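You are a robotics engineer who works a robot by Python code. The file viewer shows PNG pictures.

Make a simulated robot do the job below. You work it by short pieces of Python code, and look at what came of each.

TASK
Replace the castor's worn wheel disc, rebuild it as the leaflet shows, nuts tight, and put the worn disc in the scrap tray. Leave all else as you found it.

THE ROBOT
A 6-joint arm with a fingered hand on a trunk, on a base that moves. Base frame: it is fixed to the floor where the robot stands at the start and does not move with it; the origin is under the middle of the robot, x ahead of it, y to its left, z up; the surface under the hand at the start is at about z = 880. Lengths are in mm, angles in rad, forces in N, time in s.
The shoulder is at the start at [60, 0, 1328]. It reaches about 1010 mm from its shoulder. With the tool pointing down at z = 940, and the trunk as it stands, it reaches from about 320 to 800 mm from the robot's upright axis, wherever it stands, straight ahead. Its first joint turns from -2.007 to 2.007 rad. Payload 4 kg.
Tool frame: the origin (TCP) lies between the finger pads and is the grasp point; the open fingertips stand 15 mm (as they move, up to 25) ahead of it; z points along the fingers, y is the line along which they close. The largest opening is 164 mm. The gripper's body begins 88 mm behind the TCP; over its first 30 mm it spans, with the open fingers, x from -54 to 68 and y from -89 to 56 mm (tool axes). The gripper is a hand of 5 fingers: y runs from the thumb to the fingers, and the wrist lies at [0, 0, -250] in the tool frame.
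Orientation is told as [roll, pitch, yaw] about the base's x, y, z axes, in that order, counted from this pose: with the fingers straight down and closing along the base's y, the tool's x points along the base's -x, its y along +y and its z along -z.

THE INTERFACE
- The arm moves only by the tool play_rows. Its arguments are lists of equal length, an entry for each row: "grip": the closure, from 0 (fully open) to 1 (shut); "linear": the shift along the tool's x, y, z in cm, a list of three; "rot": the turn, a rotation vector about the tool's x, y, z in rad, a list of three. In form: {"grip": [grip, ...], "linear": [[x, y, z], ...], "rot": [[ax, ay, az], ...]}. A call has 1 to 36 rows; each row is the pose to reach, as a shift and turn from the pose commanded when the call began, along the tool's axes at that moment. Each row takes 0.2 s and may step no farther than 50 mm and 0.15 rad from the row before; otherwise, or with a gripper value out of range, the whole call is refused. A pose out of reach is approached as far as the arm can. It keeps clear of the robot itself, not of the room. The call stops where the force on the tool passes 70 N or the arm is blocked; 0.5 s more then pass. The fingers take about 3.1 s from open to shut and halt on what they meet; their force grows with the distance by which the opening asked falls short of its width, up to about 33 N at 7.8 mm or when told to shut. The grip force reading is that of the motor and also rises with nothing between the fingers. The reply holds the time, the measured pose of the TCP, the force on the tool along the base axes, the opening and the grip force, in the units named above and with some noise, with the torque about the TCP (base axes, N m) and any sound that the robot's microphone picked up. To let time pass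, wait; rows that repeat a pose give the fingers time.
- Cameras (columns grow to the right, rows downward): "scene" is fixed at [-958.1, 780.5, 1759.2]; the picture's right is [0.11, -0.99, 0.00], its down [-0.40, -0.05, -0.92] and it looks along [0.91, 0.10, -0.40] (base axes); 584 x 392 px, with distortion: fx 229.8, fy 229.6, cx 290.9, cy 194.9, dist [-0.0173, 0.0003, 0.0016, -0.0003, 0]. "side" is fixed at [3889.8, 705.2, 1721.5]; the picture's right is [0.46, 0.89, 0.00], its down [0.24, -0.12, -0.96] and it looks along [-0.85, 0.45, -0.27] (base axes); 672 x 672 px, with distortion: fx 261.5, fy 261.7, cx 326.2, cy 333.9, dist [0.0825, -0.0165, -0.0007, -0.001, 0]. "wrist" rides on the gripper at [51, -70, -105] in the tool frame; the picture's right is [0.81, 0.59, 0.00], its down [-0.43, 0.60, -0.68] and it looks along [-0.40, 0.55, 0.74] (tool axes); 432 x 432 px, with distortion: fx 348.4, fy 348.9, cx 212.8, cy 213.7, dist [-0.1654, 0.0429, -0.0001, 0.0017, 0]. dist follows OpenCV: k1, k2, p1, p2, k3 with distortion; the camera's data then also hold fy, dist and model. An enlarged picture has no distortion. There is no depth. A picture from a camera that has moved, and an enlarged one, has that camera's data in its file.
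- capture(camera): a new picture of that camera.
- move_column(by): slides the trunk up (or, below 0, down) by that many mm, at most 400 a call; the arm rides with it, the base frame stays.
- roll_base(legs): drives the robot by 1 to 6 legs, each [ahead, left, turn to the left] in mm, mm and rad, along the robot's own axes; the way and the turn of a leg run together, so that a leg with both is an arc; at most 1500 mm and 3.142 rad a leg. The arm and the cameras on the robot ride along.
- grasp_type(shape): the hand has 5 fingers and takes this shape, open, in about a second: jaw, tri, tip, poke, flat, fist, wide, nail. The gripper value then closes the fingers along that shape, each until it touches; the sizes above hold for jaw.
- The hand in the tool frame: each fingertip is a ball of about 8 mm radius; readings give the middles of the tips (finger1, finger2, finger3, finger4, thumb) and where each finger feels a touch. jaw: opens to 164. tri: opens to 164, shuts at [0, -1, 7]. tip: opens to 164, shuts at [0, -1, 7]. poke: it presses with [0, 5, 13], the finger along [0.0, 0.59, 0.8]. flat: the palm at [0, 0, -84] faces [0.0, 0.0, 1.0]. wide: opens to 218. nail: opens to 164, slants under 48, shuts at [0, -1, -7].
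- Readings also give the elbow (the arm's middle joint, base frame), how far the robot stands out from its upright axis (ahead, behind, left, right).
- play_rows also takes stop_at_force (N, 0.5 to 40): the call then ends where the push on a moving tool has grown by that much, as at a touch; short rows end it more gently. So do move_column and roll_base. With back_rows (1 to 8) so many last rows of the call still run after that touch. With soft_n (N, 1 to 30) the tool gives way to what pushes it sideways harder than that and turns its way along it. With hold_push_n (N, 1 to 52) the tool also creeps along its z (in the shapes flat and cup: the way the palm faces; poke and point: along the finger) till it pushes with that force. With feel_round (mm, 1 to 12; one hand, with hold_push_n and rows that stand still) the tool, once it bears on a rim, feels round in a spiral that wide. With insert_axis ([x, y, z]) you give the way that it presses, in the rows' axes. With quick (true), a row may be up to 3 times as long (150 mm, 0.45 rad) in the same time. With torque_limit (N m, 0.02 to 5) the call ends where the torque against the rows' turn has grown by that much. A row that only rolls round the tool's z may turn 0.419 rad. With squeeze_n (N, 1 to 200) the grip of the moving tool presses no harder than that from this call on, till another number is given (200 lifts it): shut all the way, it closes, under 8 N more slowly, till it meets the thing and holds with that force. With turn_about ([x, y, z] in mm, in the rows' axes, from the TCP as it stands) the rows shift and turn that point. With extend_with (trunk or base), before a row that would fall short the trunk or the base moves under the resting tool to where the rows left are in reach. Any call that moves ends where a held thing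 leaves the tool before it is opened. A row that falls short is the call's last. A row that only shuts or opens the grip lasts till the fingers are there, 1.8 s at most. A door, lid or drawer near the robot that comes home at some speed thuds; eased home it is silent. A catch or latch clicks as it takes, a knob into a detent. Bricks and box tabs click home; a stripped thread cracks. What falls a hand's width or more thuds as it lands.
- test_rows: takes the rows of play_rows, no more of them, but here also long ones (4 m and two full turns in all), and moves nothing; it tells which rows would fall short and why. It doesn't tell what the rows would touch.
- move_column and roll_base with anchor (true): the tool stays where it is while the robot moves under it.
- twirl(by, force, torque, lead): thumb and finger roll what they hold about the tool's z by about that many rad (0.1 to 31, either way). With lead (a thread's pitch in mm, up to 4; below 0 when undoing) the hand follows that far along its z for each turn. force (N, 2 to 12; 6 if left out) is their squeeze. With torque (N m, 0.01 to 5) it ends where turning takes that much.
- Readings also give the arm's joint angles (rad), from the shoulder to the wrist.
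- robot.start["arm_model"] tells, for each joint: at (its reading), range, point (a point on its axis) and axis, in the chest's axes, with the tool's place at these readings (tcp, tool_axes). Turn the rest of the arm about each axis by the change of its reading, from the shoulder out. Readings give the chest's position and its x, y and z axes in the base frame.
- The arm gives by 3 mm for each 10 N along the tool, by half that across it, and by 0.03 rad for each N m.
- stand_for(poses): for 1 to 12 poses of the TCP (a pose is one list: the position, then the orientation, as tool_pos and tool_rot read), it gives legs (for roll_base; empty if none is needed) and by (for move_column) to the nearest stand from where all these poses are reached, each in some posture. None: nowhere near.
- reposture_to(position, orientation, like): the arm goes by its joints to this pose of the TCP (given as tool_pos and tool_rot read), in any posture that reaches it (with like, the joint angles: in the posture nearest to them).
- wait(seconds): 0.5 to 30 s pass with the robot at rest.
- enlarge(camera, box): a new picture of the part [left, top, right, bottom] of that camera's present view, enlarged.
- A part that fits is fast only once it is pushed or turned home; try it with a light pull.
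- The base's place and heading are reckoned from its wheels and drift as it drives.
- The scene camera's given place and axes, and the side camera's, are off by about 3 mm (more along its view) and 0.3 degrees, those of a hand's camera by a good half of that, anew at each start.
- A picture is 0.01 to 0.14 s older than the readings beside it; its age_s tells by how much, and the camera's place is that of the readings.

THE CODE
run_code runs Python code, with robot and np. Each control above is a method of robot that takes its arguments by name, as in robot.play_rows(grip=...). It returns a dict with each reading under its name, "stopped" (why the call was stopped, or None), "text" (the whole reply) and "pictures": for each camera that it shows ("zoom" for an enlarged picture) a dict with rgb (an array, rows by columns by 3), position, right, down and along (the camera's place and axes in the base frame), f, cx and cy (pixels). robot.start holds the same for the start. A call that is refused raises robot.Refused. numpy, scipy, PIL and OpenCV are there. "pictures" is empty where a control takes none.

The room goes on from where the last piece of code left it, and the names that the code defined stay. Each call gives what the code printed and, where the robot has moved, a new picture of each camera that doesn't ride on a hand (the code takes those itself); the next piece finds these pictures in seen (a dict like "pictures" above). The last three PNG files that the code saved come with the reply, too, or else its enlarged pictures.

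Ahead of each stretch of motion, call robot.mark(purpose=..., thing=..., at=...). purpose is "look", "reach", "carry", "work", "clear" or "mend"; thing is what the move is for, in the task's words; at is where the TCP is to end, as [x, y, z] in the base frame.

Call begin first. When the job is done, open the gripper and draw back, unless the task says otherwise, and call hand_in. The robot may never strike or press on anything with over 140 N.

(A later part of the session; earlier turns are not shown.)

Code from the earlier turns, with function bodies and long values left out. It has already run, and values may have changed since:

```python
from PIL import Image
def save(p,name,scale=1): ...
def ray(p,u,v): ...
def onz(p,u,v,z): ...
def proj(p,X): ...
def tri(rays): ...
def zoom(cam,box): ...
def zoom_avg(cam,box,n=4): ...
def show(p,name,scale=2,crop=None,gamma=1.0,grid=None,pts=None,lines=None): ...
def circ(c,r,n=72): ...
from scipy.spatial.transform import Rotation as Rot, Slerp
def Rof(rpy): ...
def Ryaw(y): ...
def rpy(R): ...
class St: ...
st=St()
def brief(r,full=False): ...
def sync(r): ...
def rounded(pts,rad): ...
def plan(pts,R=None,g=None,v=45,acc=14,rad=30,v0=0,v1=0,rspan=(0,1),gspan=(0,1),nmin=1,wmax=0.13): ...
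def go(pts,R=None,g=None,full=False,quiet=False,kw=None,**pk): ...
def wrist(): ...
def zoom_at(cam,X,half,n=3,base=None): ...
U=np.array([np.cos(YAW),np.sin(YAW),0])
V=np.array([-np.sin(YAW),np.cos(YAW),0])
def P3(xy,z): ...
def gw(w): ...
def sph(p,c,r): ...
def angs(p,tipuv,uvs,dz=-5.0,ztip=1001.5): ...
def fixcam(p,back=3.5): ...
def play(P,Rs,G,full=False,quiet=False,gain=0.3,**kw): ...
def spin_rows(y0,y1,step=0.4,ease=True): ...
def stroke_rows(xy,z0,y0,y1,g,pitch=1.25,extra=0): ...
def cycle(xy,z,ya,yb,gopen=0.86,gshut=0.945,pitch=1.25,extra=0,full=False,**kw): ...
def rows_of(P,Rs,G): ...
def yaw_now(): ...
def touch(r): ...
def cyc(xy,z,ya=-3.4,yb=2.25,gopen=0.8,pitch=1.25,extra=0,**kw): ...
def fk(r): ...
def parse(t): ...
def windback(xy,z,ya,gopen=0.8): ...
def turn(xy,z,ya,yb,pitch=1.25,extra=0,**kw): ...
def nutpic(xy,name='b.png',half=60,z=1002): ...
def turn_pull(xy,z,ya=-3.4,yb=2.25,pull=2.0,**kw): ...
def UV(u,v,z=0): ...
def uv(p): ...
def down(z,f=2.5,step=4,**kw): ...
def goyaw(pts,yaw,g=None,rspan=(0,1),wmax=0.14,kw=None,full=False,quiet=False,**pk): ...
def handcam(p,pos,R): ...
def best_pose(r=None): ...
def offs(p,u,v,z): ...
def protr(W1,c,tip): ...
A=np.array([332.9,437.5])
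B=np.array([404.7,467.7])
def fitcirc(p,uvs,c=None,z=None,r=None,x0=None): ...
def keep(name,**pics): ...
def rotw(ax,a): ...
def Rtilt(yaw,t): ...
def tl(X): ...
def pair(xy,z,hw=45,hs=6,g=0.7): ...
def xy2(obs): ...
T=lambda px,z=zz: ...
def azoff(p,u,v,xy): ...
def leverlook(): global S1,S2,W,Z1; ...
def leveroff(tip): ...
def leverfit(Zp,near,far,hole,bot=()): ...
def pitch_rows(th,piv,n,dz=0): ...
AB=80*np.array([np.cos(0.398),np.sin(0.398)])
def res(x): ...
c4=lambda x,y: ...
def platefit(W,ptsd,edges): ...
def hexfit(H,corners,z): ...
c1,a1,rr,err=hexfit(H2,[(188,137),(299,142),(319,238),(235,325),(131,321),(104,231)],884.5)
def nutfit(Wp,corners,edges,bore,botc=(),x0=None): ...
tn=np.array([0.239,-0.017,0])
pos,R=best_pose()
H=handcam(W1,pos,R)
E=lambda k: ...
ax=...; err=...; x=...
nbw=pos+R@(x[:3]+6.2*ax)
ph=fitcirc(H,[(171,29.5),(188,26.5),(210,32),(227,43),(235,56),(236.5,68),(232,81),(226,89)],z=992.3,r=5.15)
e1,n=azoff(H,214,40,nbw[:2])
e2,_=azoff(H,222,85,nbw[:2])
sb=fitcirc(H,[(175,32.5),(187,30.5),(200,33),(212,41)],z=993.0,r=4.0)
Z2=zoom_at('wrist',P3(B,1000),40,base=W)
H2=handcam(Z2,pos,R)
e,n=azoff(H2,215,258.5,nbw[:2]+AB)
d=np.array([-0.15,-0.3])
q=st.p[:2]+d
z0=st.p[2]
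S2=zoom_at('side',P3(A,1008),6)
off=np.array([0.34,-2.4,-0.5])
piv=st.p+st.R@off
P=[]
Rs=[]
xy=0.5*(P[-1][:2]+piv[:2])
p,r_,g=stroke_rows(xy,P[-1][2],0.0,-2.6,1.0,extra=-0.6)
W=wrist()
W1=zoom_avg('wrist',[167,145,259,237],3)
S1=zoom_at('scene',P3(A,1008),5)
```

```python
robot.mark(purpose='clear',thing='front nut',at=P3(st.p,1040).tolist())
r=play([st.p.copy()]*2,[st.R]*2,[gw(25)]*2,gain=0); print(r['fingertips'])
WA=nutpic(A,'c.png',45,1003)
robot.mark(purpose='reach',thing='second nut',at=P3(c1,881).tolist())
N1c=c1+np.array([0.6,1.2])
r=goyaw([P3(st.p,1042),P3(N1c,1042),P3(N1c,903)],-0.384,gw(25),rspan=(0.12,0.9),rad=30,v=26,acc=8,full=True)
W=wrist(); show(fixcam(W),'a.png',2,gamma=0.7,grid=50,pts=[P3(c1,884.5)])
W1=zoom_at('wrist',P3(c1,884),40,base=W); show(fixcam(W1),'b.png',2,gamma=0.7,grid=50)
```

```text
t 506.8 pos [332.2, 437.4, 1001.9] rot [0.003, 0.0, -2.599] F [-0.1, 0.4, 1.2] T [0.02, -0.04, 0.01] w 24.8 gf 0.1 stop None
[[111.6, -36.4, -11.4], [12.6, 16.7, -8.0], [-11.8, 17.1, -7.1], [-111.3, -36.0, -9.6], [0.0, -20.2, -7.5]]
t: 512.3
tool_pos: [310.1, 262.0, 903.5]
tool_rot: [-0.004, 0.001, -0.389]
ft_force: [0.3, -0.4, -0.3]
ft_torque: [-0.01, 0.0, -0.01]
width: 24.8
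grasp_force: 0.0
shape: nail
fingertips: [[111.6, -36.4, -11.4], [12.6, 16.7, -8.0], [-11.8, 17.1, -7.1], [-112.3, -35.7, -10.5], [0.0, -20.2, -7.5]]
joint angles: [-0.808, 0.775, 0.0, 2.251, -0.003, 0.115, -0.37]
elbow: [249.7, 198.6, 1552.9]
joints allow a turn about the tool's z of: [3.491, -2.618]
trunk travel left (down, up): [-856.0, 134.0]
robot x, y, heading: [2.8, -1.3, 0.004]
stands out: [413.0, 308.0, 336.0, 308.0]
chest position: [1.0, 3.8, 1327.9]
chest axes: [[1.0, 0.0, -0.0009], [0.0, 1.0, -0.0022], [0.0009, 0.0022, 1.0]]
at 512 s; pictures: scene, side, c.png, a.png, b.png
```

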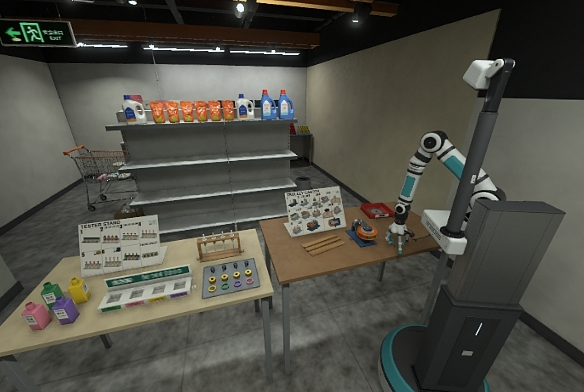

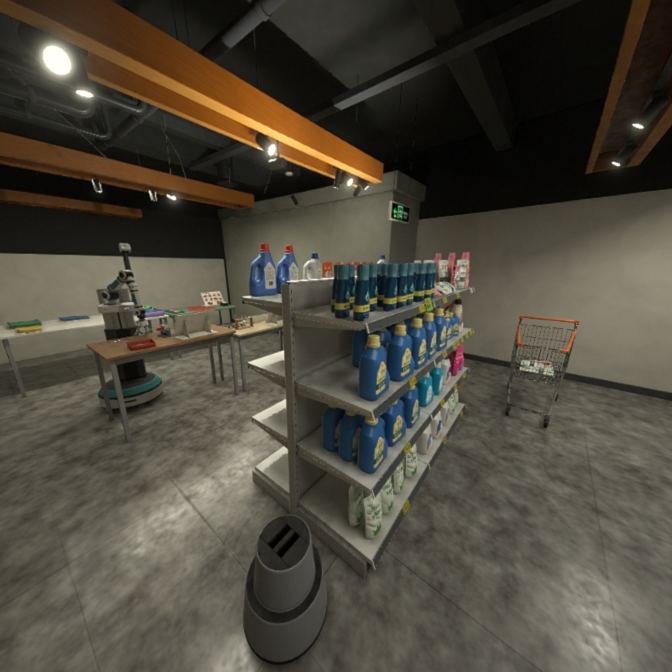

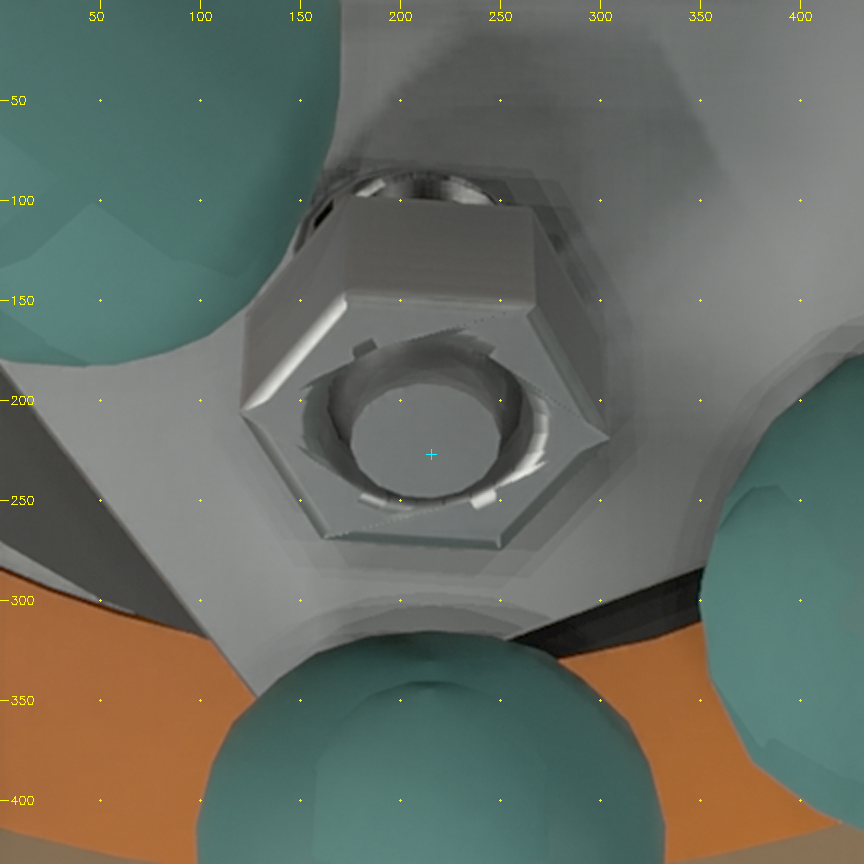

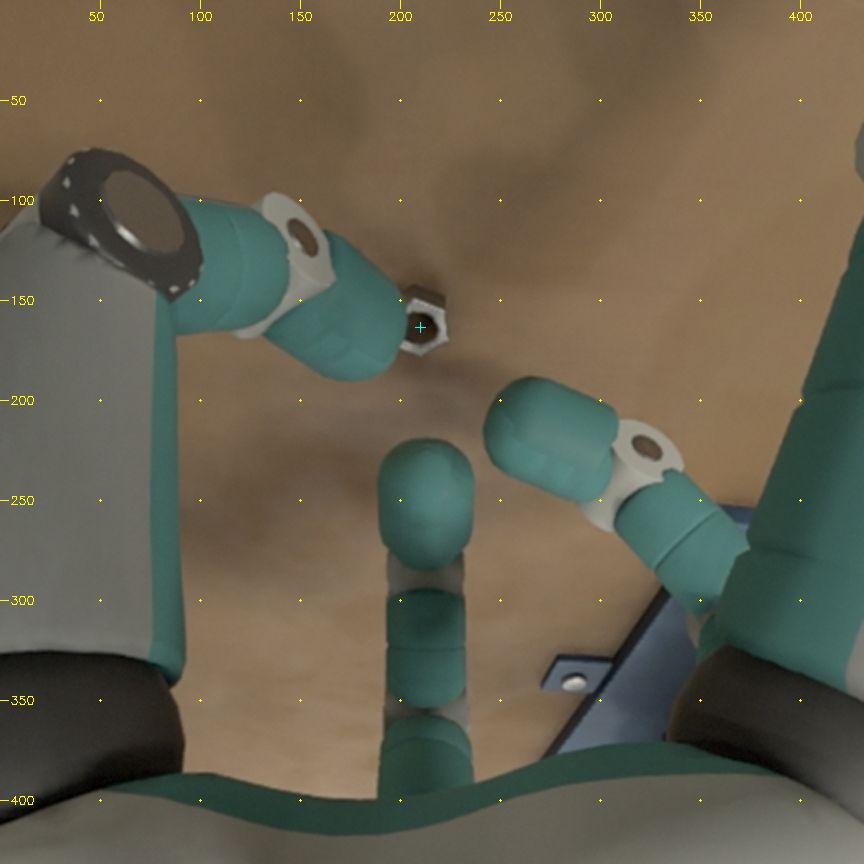

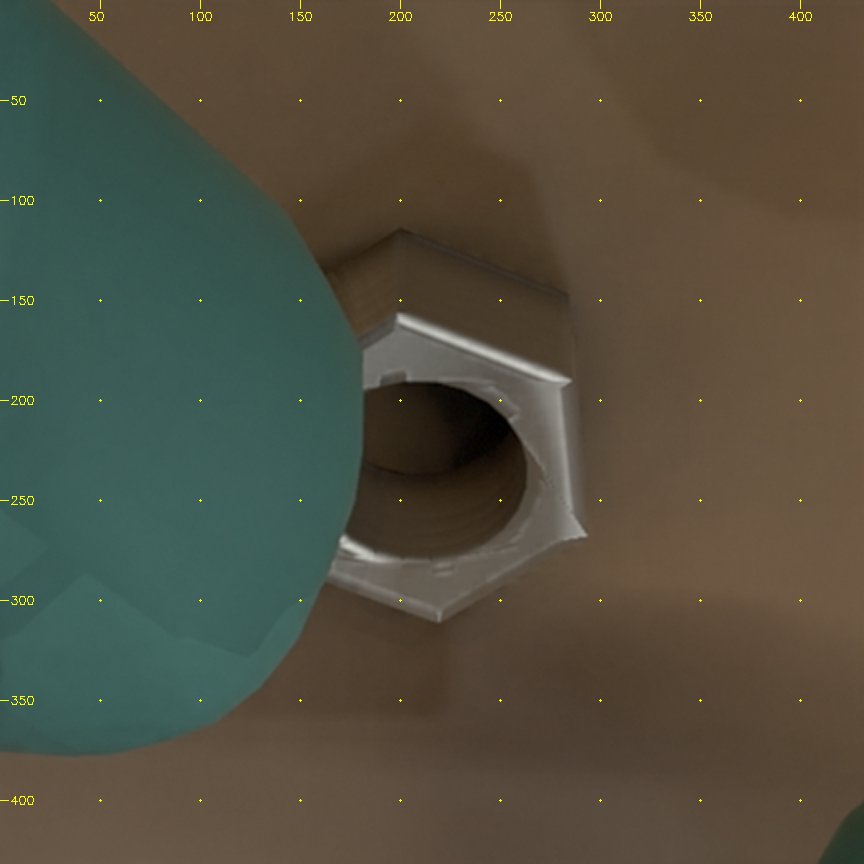

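```python
print('front nut protrusion',protr(WA,(212.5,213),(212.7,220)))
pos,R=best_pose(); H=handcam(W1,pos,R)
c,a,rr,err=hexfit(H,[(199,156),(286,190),(293,268),(220,311)],884.5); print(c,np.degrees(a),rr,err,c-pos[:2])
o=c-pos[:2]-(R@np.array([0,-1.0,0]))[:2]; print(o)
q=st.p[:2]+0.7*o
zs=[898,892.5,888,885,882.5,880.5,878.5]
r=play([P3(q,z) for z in zs],[Ryaw(-0.384)]*len(zs),[st.g]*len(zs),stop_at_force=3)
print(r['fingertips'],r.get('touch'))
Wa=wrist(); show(Wa,'c.png',2,gamma=0.7,grid=50)
r=play([st.p.copy()],[st.R],[1.0],squeeze_n=5,hold_push_n=3); print(r['fingertips'],r.get('touch'))
if 6<r['width']<17 and r['grasp_force']>2:
    robot.mark(purpose='carry',thing='second nut',at=[405,467.7,1003])
    z0=st.p[2]
    r=play([P3(st.p,z0+d) for d in (5,13,21,29)],[st.R]*4,[1.0]*4); print(r['fingertips'],r.get('touch'))
W1=zoom_avg('wrist',[167,145,259,237],4); show(W1,'a.png',3,gamma=0.55,grid=25)
S2=zoom_at('side',st.p,6); show(S2,'b.png',8,gamma=0.6,crop=[280,290,400,380])
```

```text
front nut protrusion 0.9
[310.4695767  260.97134896] 37.54318198442794 7.663890189371819 0.05244563194169549 [ 0.48970635 -1.83098903]
[ 0.86896293 -0.90570613]
t 514.5 pos [307.6, 261.3, 880.6] rot [0.002, -0.001, -0.382] F [-0.1, 0.7, -0.4] T [0.02, 0.01, -0.01] w 24.9 gf 0.1 stop stopped in row 7: the force on the tool changed by as much as was asked; the commanded pose now lies on the row's line, as far along as the tool got
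[[111.6, -36.4, -11.4], [11.9, 15.6, -7.6], [-11.8, 17.1, -7.1], [-112.3, -35.7, -10.5], [0.0, -20.2, -7.5]] [None, [12.2, 15.3, 0.3], None, None, None]
t 515.6 pos [309.1, 261.6, 880.2] rot [0.002, -0.001, -0.382] F [-0.5, 1.0, 1.5] T [0.01, 0.04, -0.03] w 11.1 gf 5.6 stop None
[[109.0, -35.3, -7.9], [8.2, 10.0, -8.4], [-7.7, 11.4, -7.9], [-109.9, -35.9, -7.7], [0.3, -13.0, -7.9]] [None, [2.2, 6.2, -6.7], [-3.9, 6.3, -4.4], None, [0.5, -7.0, -6.5]]
t 516.9 pos [309.8, 261.6, 908.6] rot [0.002, -0.001, -0.382] F [-0.6, 0.4, -0.6] T [0.03, 0.0, -0.02] w 10.0 gf 5.2 stop None
[[92.9, -29.7, 3.5], [6.8, 10.2, -7.4], [-7.8, 11.4, -7.2], [-98.6, -32.2, 1.4], [-0.4, -12.4, -8.3]] [None, [2.9, 6.7, -2.5], [-4.3, 6.6, -1.8], None, [-1.8, -7.4, -2.2]]
at 517 s; pictures: scene, side, c.png, a.png, b.png
```

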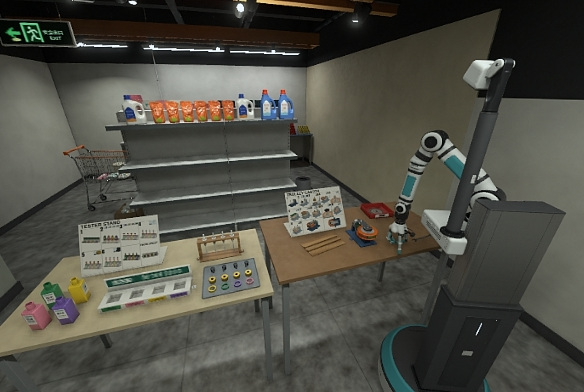

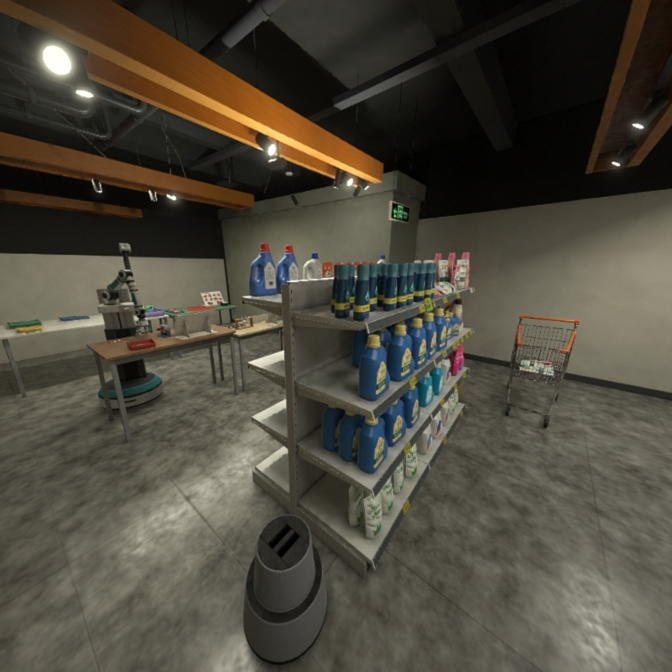

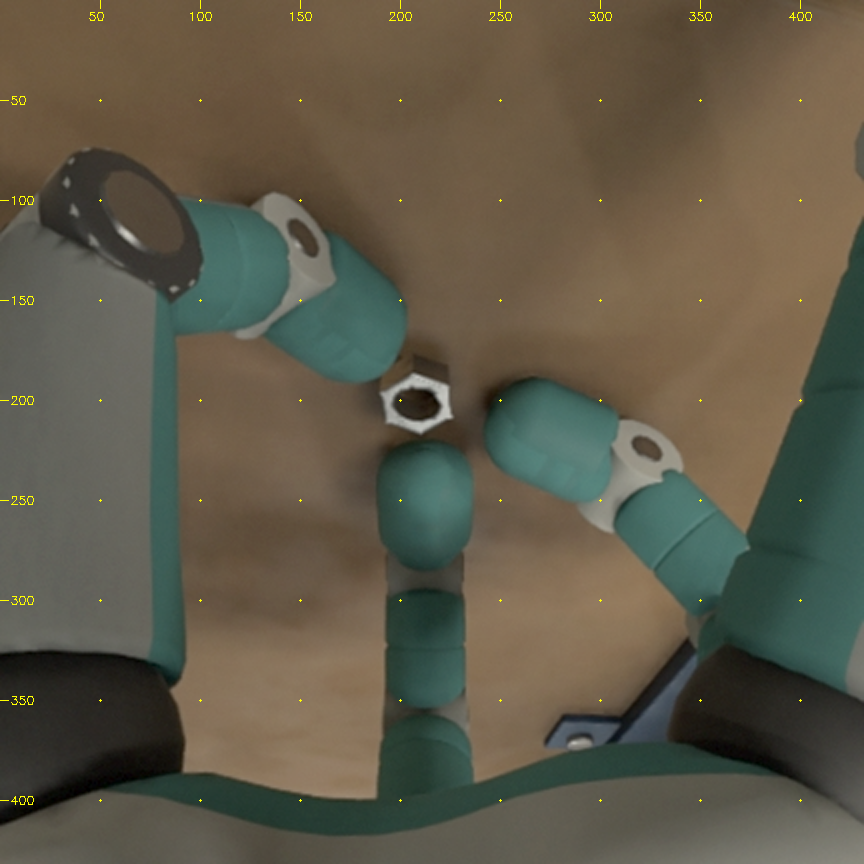

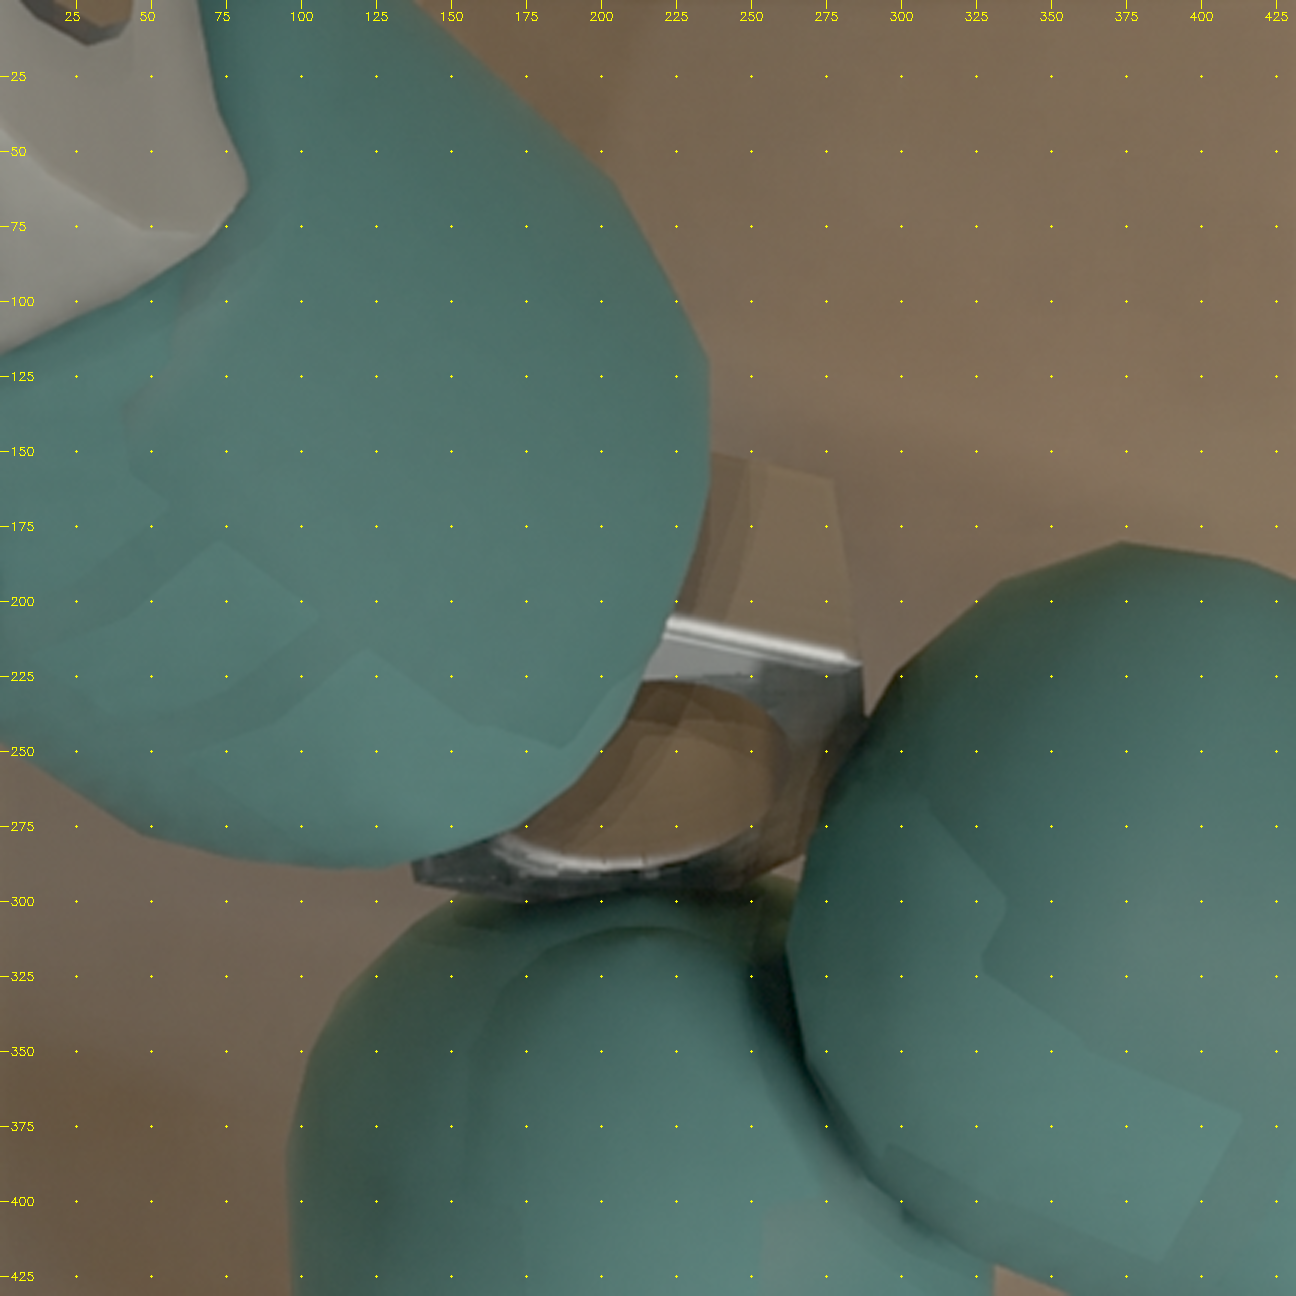

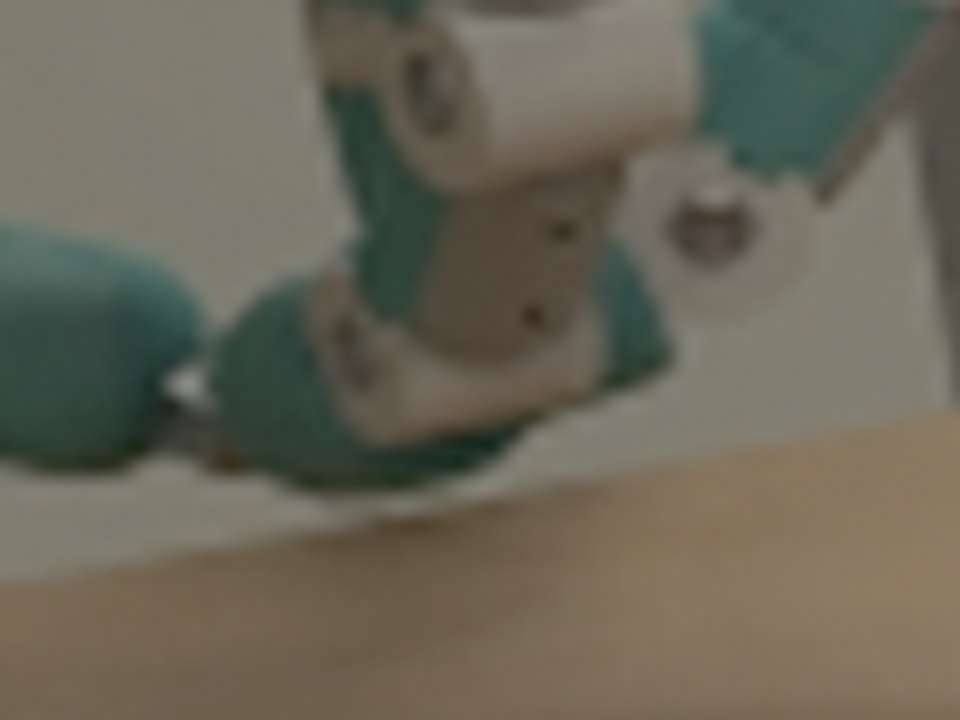

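```python
x,ax,err=nutfit(W1,[(0,(287,220.5)),(3,(138,293.7))],[(-1,(223,204.5)),(0,(288,238)),(3,(137,287)),(2,(172,300)),(1,(254,290)),(1,(267,285))],[(222,226),(245,231),(260,244),(261,262),(247,276),(222,284),(195,286),(172,279)],[(0,(277.5,159.5))])
print(x.round(3),ax.round(3),err)
tn=np.array([x[3],x[4],0]); nb=x[:3]+6.2*ax
kt=min(0.9,0.24/np.linalg.norm(tn))
YB=-0.55
RN2=Ryaw(YB)@Rot.from_rotvec(-kt*tn).as_matrix()
BC=np.array([405.2,467.6])
tgt=P3(BC,1004.3+6.5)-RN2@nb; print(tgt,RN2@ax)
robot.mark(purpose='carry',thing='second nut',at=(tgt-np.array([0,0,8])).tolist())
r=go([P3(st.p,1048),P3(tgt,1048),tgt],RN2,1.0,rad=35,v=30,acc=8,rspan=(0.3,0.9),full=True)
W=wrist(); show(W,'c.png',2,gamma=0.6,grid=50)
W1=zoom_avg('wrist',[167,145,259,237],4); show(W1,'a.png',3,gamma=0.55,grid=25)
S1=zoom_at('scene',P3(B,1008),5)
S2=zoom_at('side',P3(B,1008),6)
show(S1,'s1.png',4,gamma=0.6,crop=[200,130,390,280],grid=10); show(S2,'s2.png',6,gamma=0.6,crop=[270,290,390,390],grid=10)
Image.fromarray(np.hstack([np.array(Image.open('s1.png')),np.array(Image.open('s2.png'))])).save('b.png'); Image.open('a.png').copy().save('a.png'); Image.open('c.png').copy().save('c.png')
```

```text
[ 0.177 -0.833 -4.724  0.253  0.048  0.016] [ 0.047 -0.25   0.967] 0.12635862970807477
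[ 406.60752539  469.12220827 1012.59581897] [-0.01730207 -0.01905802 -0.99966866]
t: 520.7
tool_pos: [405.2, 470.8, 1011.2]
tool_rot: [0.227, -0.045, -0.548]
ft_force: [0.3, -0.3, 0.0]
ft_torque: [-0.01, -0.02, 0.01]
width: 9.6
grasp_force: 4.7
shape: nail
fingertips: [[92.9, -29.7, 3.5], [6.8, 10.2, -7.4], [-7.8, 10.0, -8.3], [-93.5, -29.5, 3.4], [-0.4, -13.1, -7.8]]
touch: [-, [3.3, 5.9, -2.3], [-3.3, 5.6, -2.7], -, [-1.9, -6.8, -1.8]]
joint angles: [-0.949, 0.723, 0.0, 1.819, -0.073, 0.368, -0.014]
elbow: [210.9, 214.7, 1567.4]
joints allow a turn about the tool's z of: [2.967, -2.967]
trunk travel left (down, up): [-856.0, 134.0]
robot x, y, heading: [2.8, -1.3, 0.004]
stands out: [482.0, 308.0, 532.0, 308.0]
chest position: [0.4, 3.6, 1326.9]
chest axes: [[1.0, 0.0, -0.001], [0.0, 1.0, -0.0026], [0.001, 0.0026, 1.0]]
at 521 s; pictures: scene, side, b.png, a.png, c.png
```

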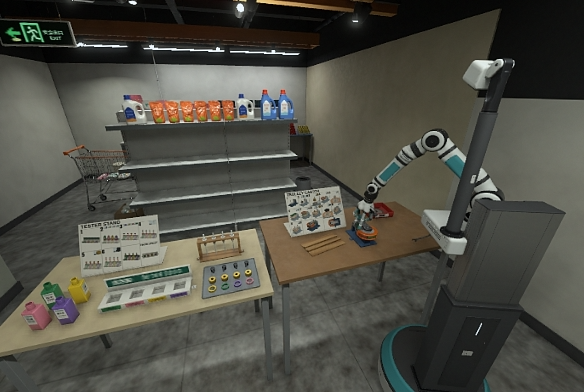

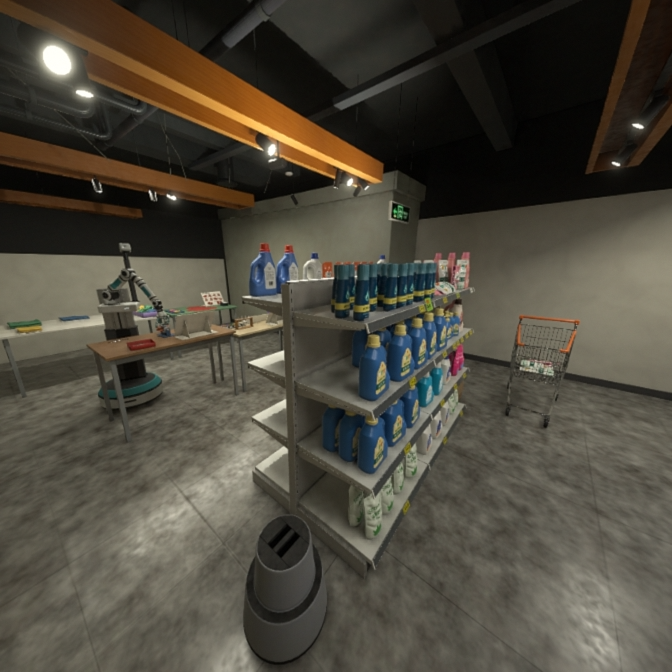

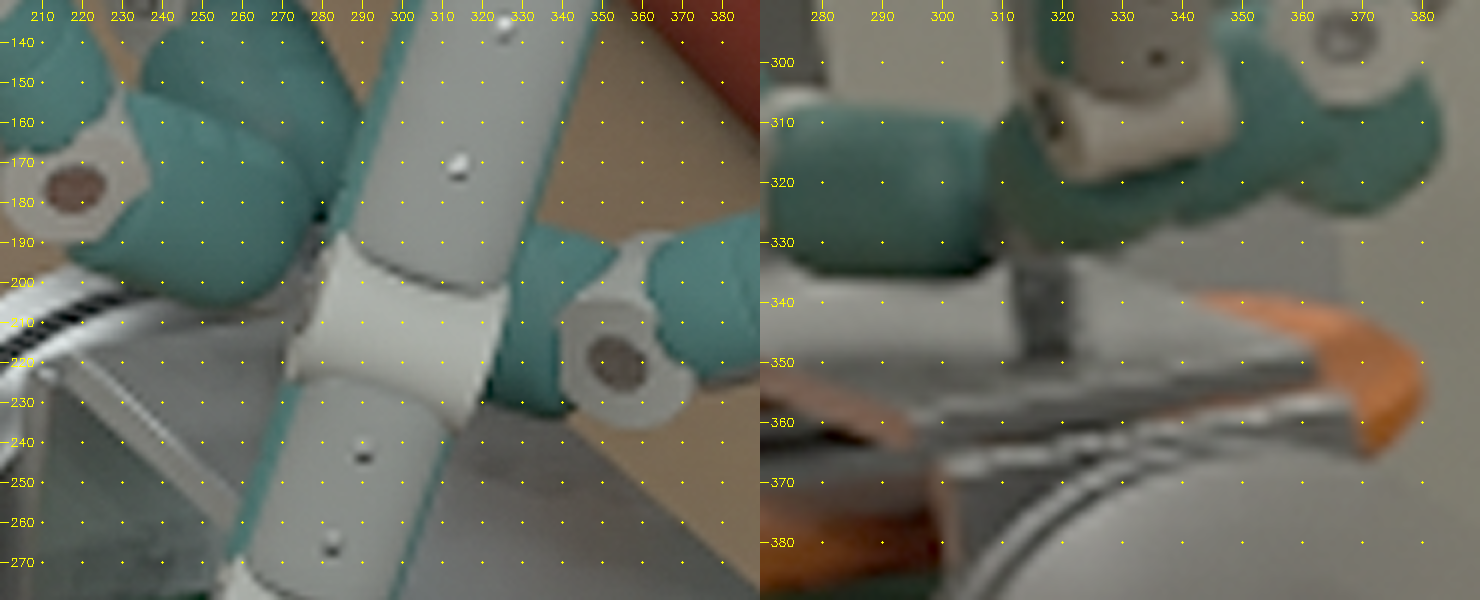

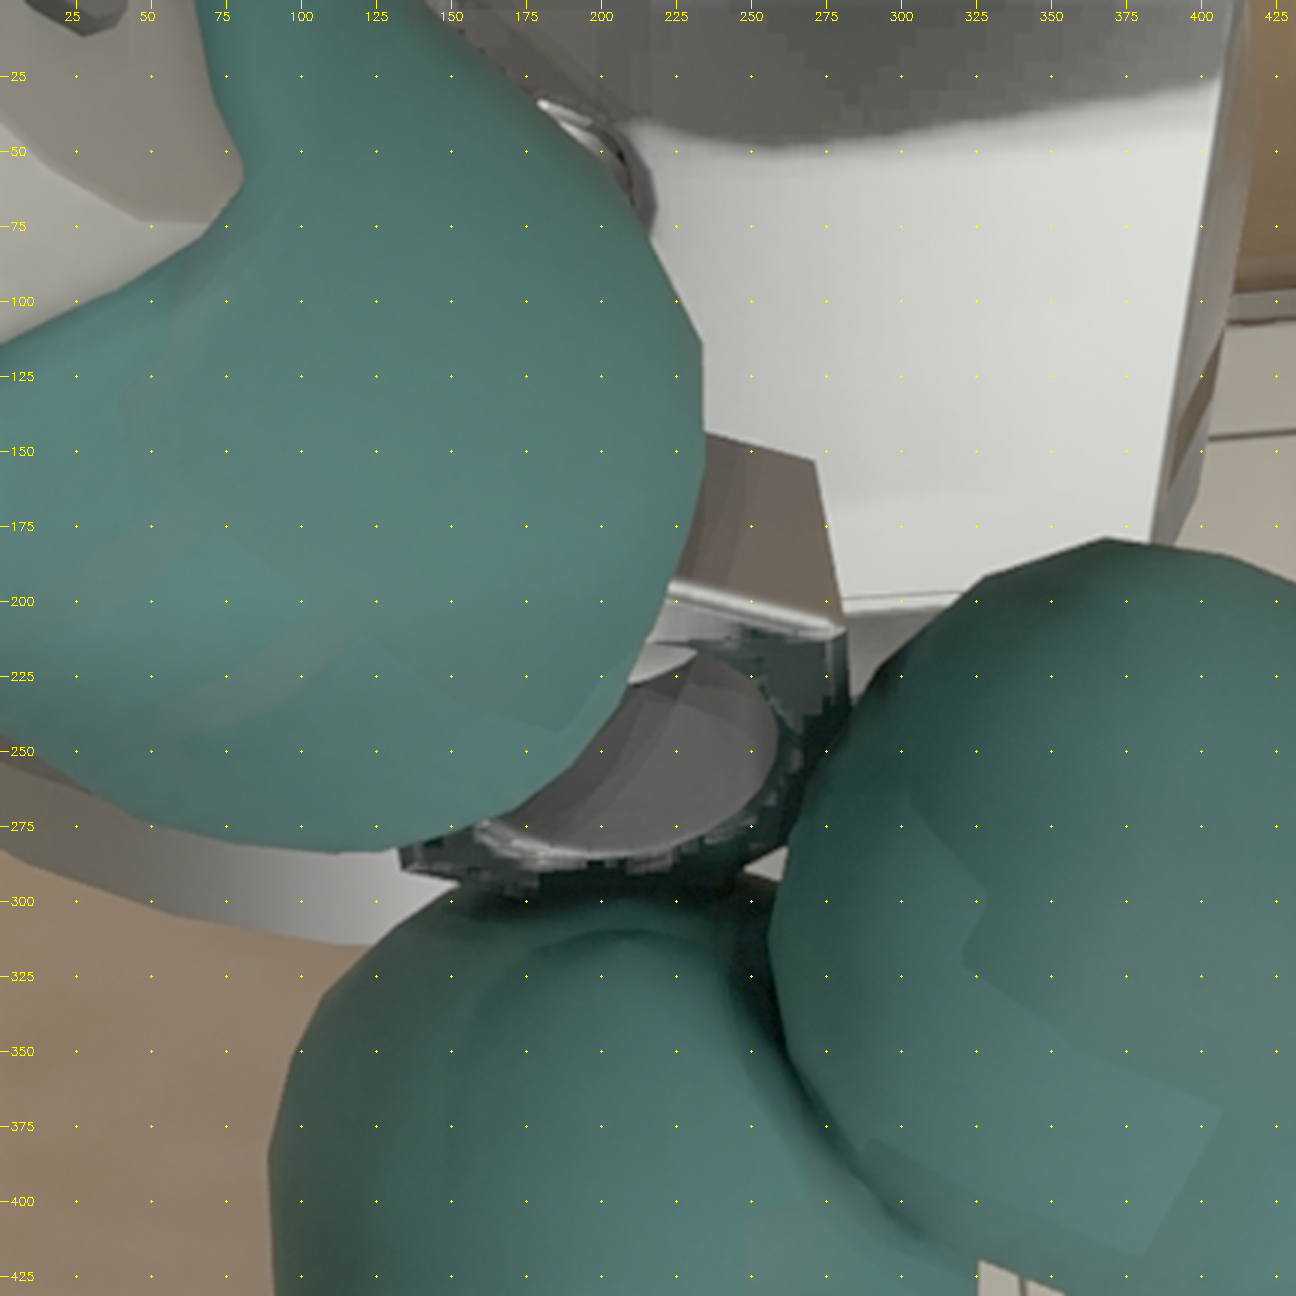

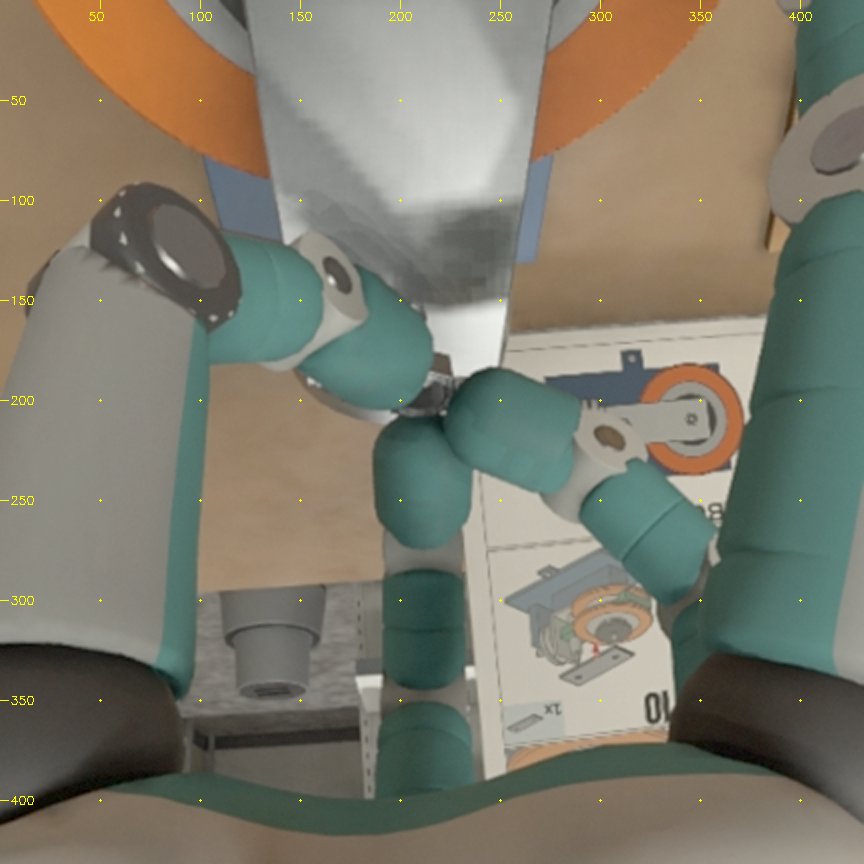

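```python
pos,R=best_pose(); H=handcam(W1,pos,R)
x,ax,err=nutfit(W1,[(0,(282,208.5)),(3,(134,289.5))],[(-1,(223,193)),(0,(283.5,232)),(3,(133,283)),(2,(153,293.7)),(1,(248,289)),(1,(262,282))],[(232,217),(249,226),(258,243),(253,262),(238,275),(212,283),(187,282),(166,274)],[(0,(271,153))])
print(x.round(3),ax.round(3),err)
nbw=pos+R@(x[:3]+6.2*ax); print('nut bottom',nbw,'axis',R@ax,pos)
for zp in (992.3,993.3,994.3):
    ph=fitcirc(H,[(180,32.5),(199,39),(211,51),(218,68),(216,79)],z=zp,r=5.15); print(zp,'plate hole',ph,ph[0]-nbw[:2])
    e1=onz(H,281,204.5,zp); e2=onz(H,319,201.5,zp); s1=onz(H,384,180,zp); s2=onz(H,406,28,zp)
    print('   end',[(e-nbw)@U for e in (e1,e2)],'side',[(s_-nbw)@V for s_ in (s1,s2)])
e1,n=azoff(H,207,52,nbw[:2]); e2,_=azoff(H,210.5,66,nbw[:2]); print('stud right edge',e1,e2,n)
# same measure as taken at the front stud, for the height bias
Hw=handcam(W,pos,R)
for zp in (992.3,993.3,994.3): print(zp,[(onz(Hw,*px,zp)-nbw)@V for px in [(122.5,0),(141,116),(273,0),(252,165)]])
```

```text
[ 2.080e-01 -1.535e+00 -4.451e+00  1.780e-01  1.000e-03  3.000e-03] [ 0.001 -0.177  0.984] 0.11309721903865011
nut bottom [ 403.22931677  469.17450736 1007.92974243] axis [ 0.06315286  0.01854547 -0.99783154] [ 404.46960462  470.98889446 1010.13851979]
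992.3 plate hole (array([404.94, 467.72]), 992.3, 5.15, 0.08) [ 1.71068323 -1.45450736]
   end [np.float64(21.192975611208947), np.float64(21.129187332740997)] side [np.float64(20.155447276565567), np.float64(20.14157169197545)]
993.3 plate hole (array([404.06, 467.23]), 993.3, 5.15, 0.07) [ 0.83068323 -1.94450736]
   end [np.float64(19.963545518005933), np.float64(19.900371531207945)] side [np.float64(19.88310902328607), np.float64(19.869367062870108)]
994.3 plate hole (array([403.17, 466.73]), 994.3, 5.15, 0.06) [-0.05931677 -2.44450736]
   end [np.float64(18.734115424802866), np.float64(18.671555729674918)] side [np.float64(19.610770770006596), np.float64(19.597162433764794)]
stud right edge 2.2471953059056147 2.398482201636081 [-0.47696943  0.87891988]
992.3 [np.float64(-23.487050558731102), np.float64(-23.919438630852834), np.float64(19.90951559534558), np.float64(20.3699427765977)]
993.3 [np.float64(-23.339104340922656), np.float64(-23.76732844440807), np.float64(19.639545704824698), np.float64(20.095538896182905)]
994.3 [np.float64(-23.19115812311421), np.float64(-23.61521825796328), np.float64(19.36957581430381), np.float64(19.82113501576816)]
at 521 s; pictures: none, as the robot has not moved
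```

```python
tn=np.array([x[3],x[4],0]); nb=x[:3]+6.2*ax
nbc=st.p+st.R@nb+np.array([0.7,-1.5,-0.8])
Rk=Ryaw(YB)@Rot.from_rotvec(-tn).as_matrix(); q=nbc-Rk@nb
r=play([0.5*(st.p+q),q],[Rot.from_rotvec(0.5*Rot.from_matrix(Rk@st.R.T).as_rotvec()).as_matrix()@st.R,Rk],[1.0]*2,stop_at_force=1.8)
W1=zoom_avg('wrist',[167,145,259,237],4); show(W1,'a.png',3,gamma=0.55,grid=25)
```

```text
t 521.5 pos [405.5, 469.3, 1010.9] rot [0.184, -0.007, -0.549] F [-0.4, -1.0, -0.6] T [0.01, -0.01, 0.0] w 9.6 gf 5.0 stop None
at 522 s; pictures: scene, side, a.png
```

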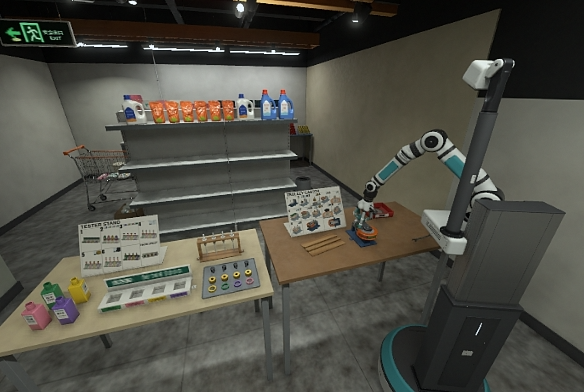

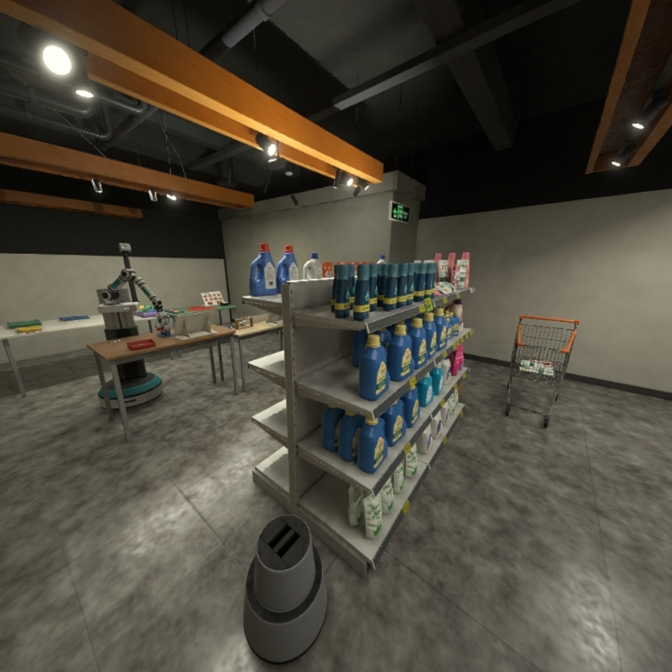

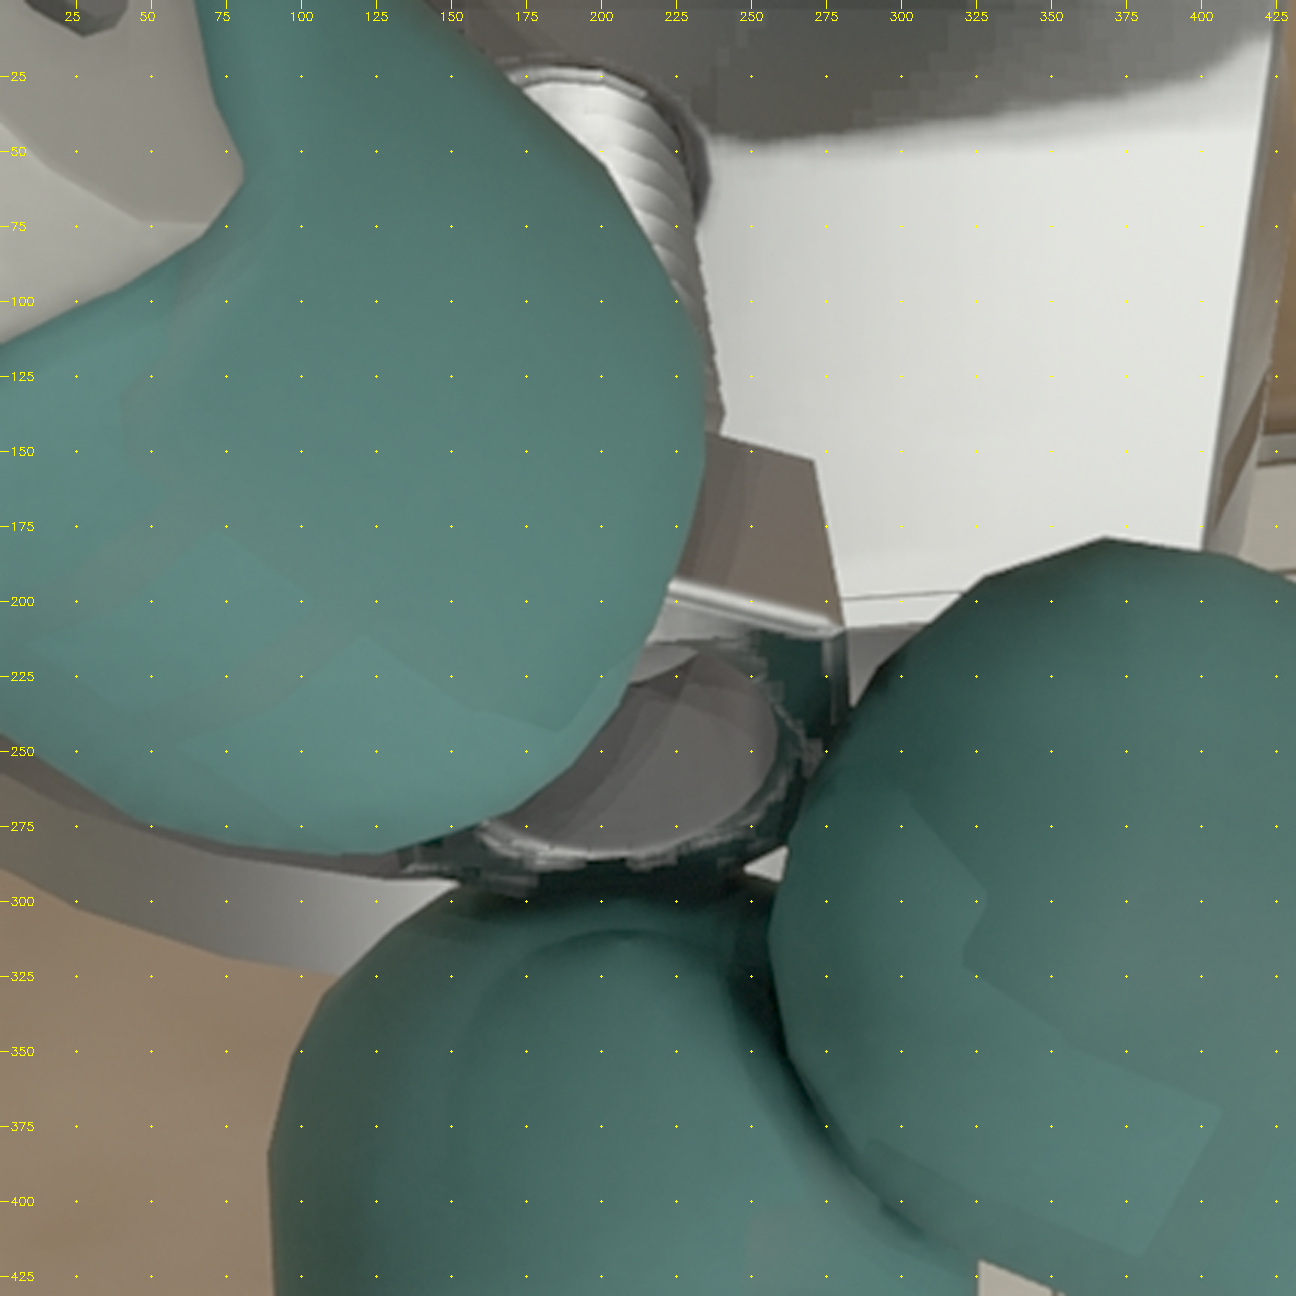

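```python
import inspect
W1=zoom_avg('wrist',[167,145,259,237],3)
show(fixcam(W1),'a.png',2,gamma=0.6,grid=50)
pos,R=best_pose(); nxy=(pos+R@nb)
print(pos,nxy)
H=handcam(W1,pos,R)
for uv in [(229,60),(241,138)]:
    print(azoff(H,*uv,nxy[:2]))
W=wrist(); show(W,'b.png',2,gamma=0.7)
```

```text
[ 405.23485181  469.35494477 1010.32989578] [ 403.87233858  467.50690163 1008.22340433]
(np.float64(4.324221369480663), array([-0.50176729,  0.86500265]))
(np.float64(4.296651863354834), array([-0.50153242,  0.86513885]))
at 522 s; pictures: a.png, b.png
```

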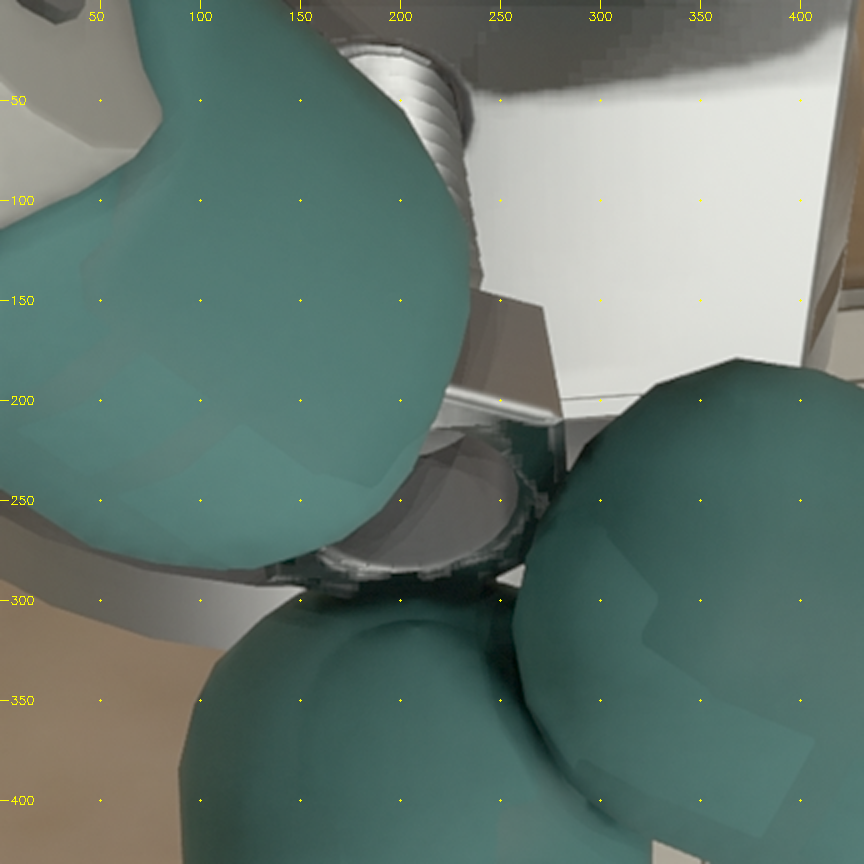

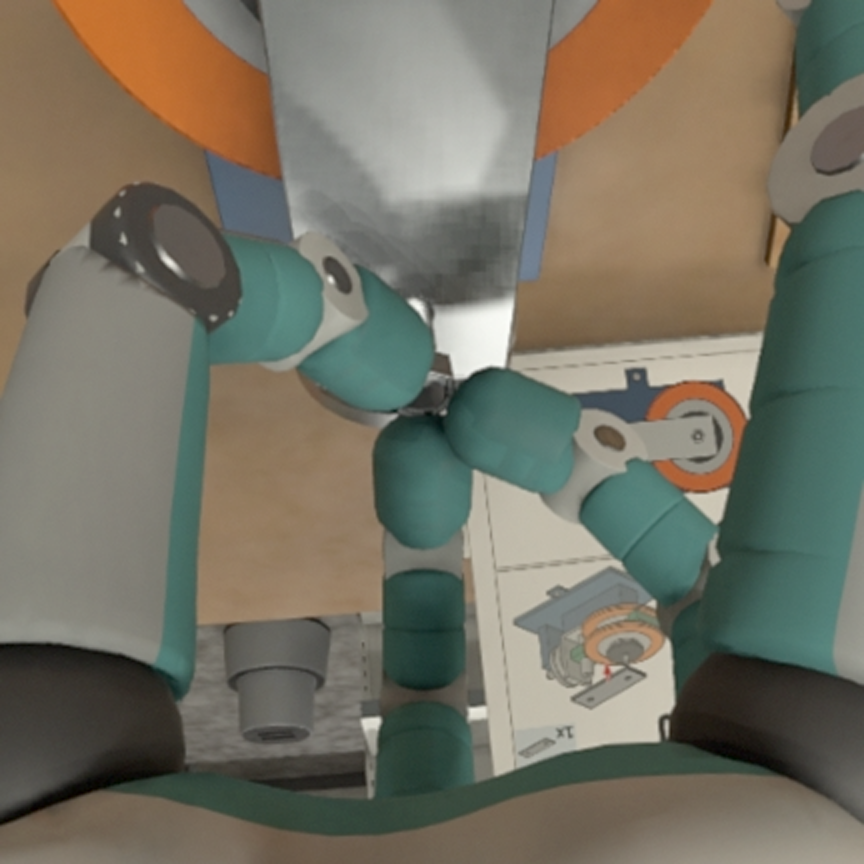

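```python
robot.mark(purpose="carry", thing="second nut onto the rear stud", at=[405,469,1004])
r=down(1002.5,f=1.8,step=1.2)
print(st.p)
W1=zoom_avg('wrist',[167,145,259,237],3)
show(fixcam(W1),'a.png',2,gamma=0.6,grid=50)
pos,R=best_pose(); print(pos,pos+R@nb)
```

```text
t 523.0 pos [407.6, 468.3, 1009.5] rot [0.184, -0.007, -0.549] F [-0.1, 0.1, 0.7] T [0.02, -0.03, -0.01] w 10.4 gf 4.8 stop stopped in row 5: the force on the tool changed by as much as was asked; the commanded pose now lies on the row's line, as far along as the tool got
[ 407.43360726  467.67040377 1009.49791804]
[ 406.88278833  468.83538376 1008.96460059] [ 405.5202751   466.98734062 1006.85810915]
at 523 s; pictures: scene, side, a.png
```

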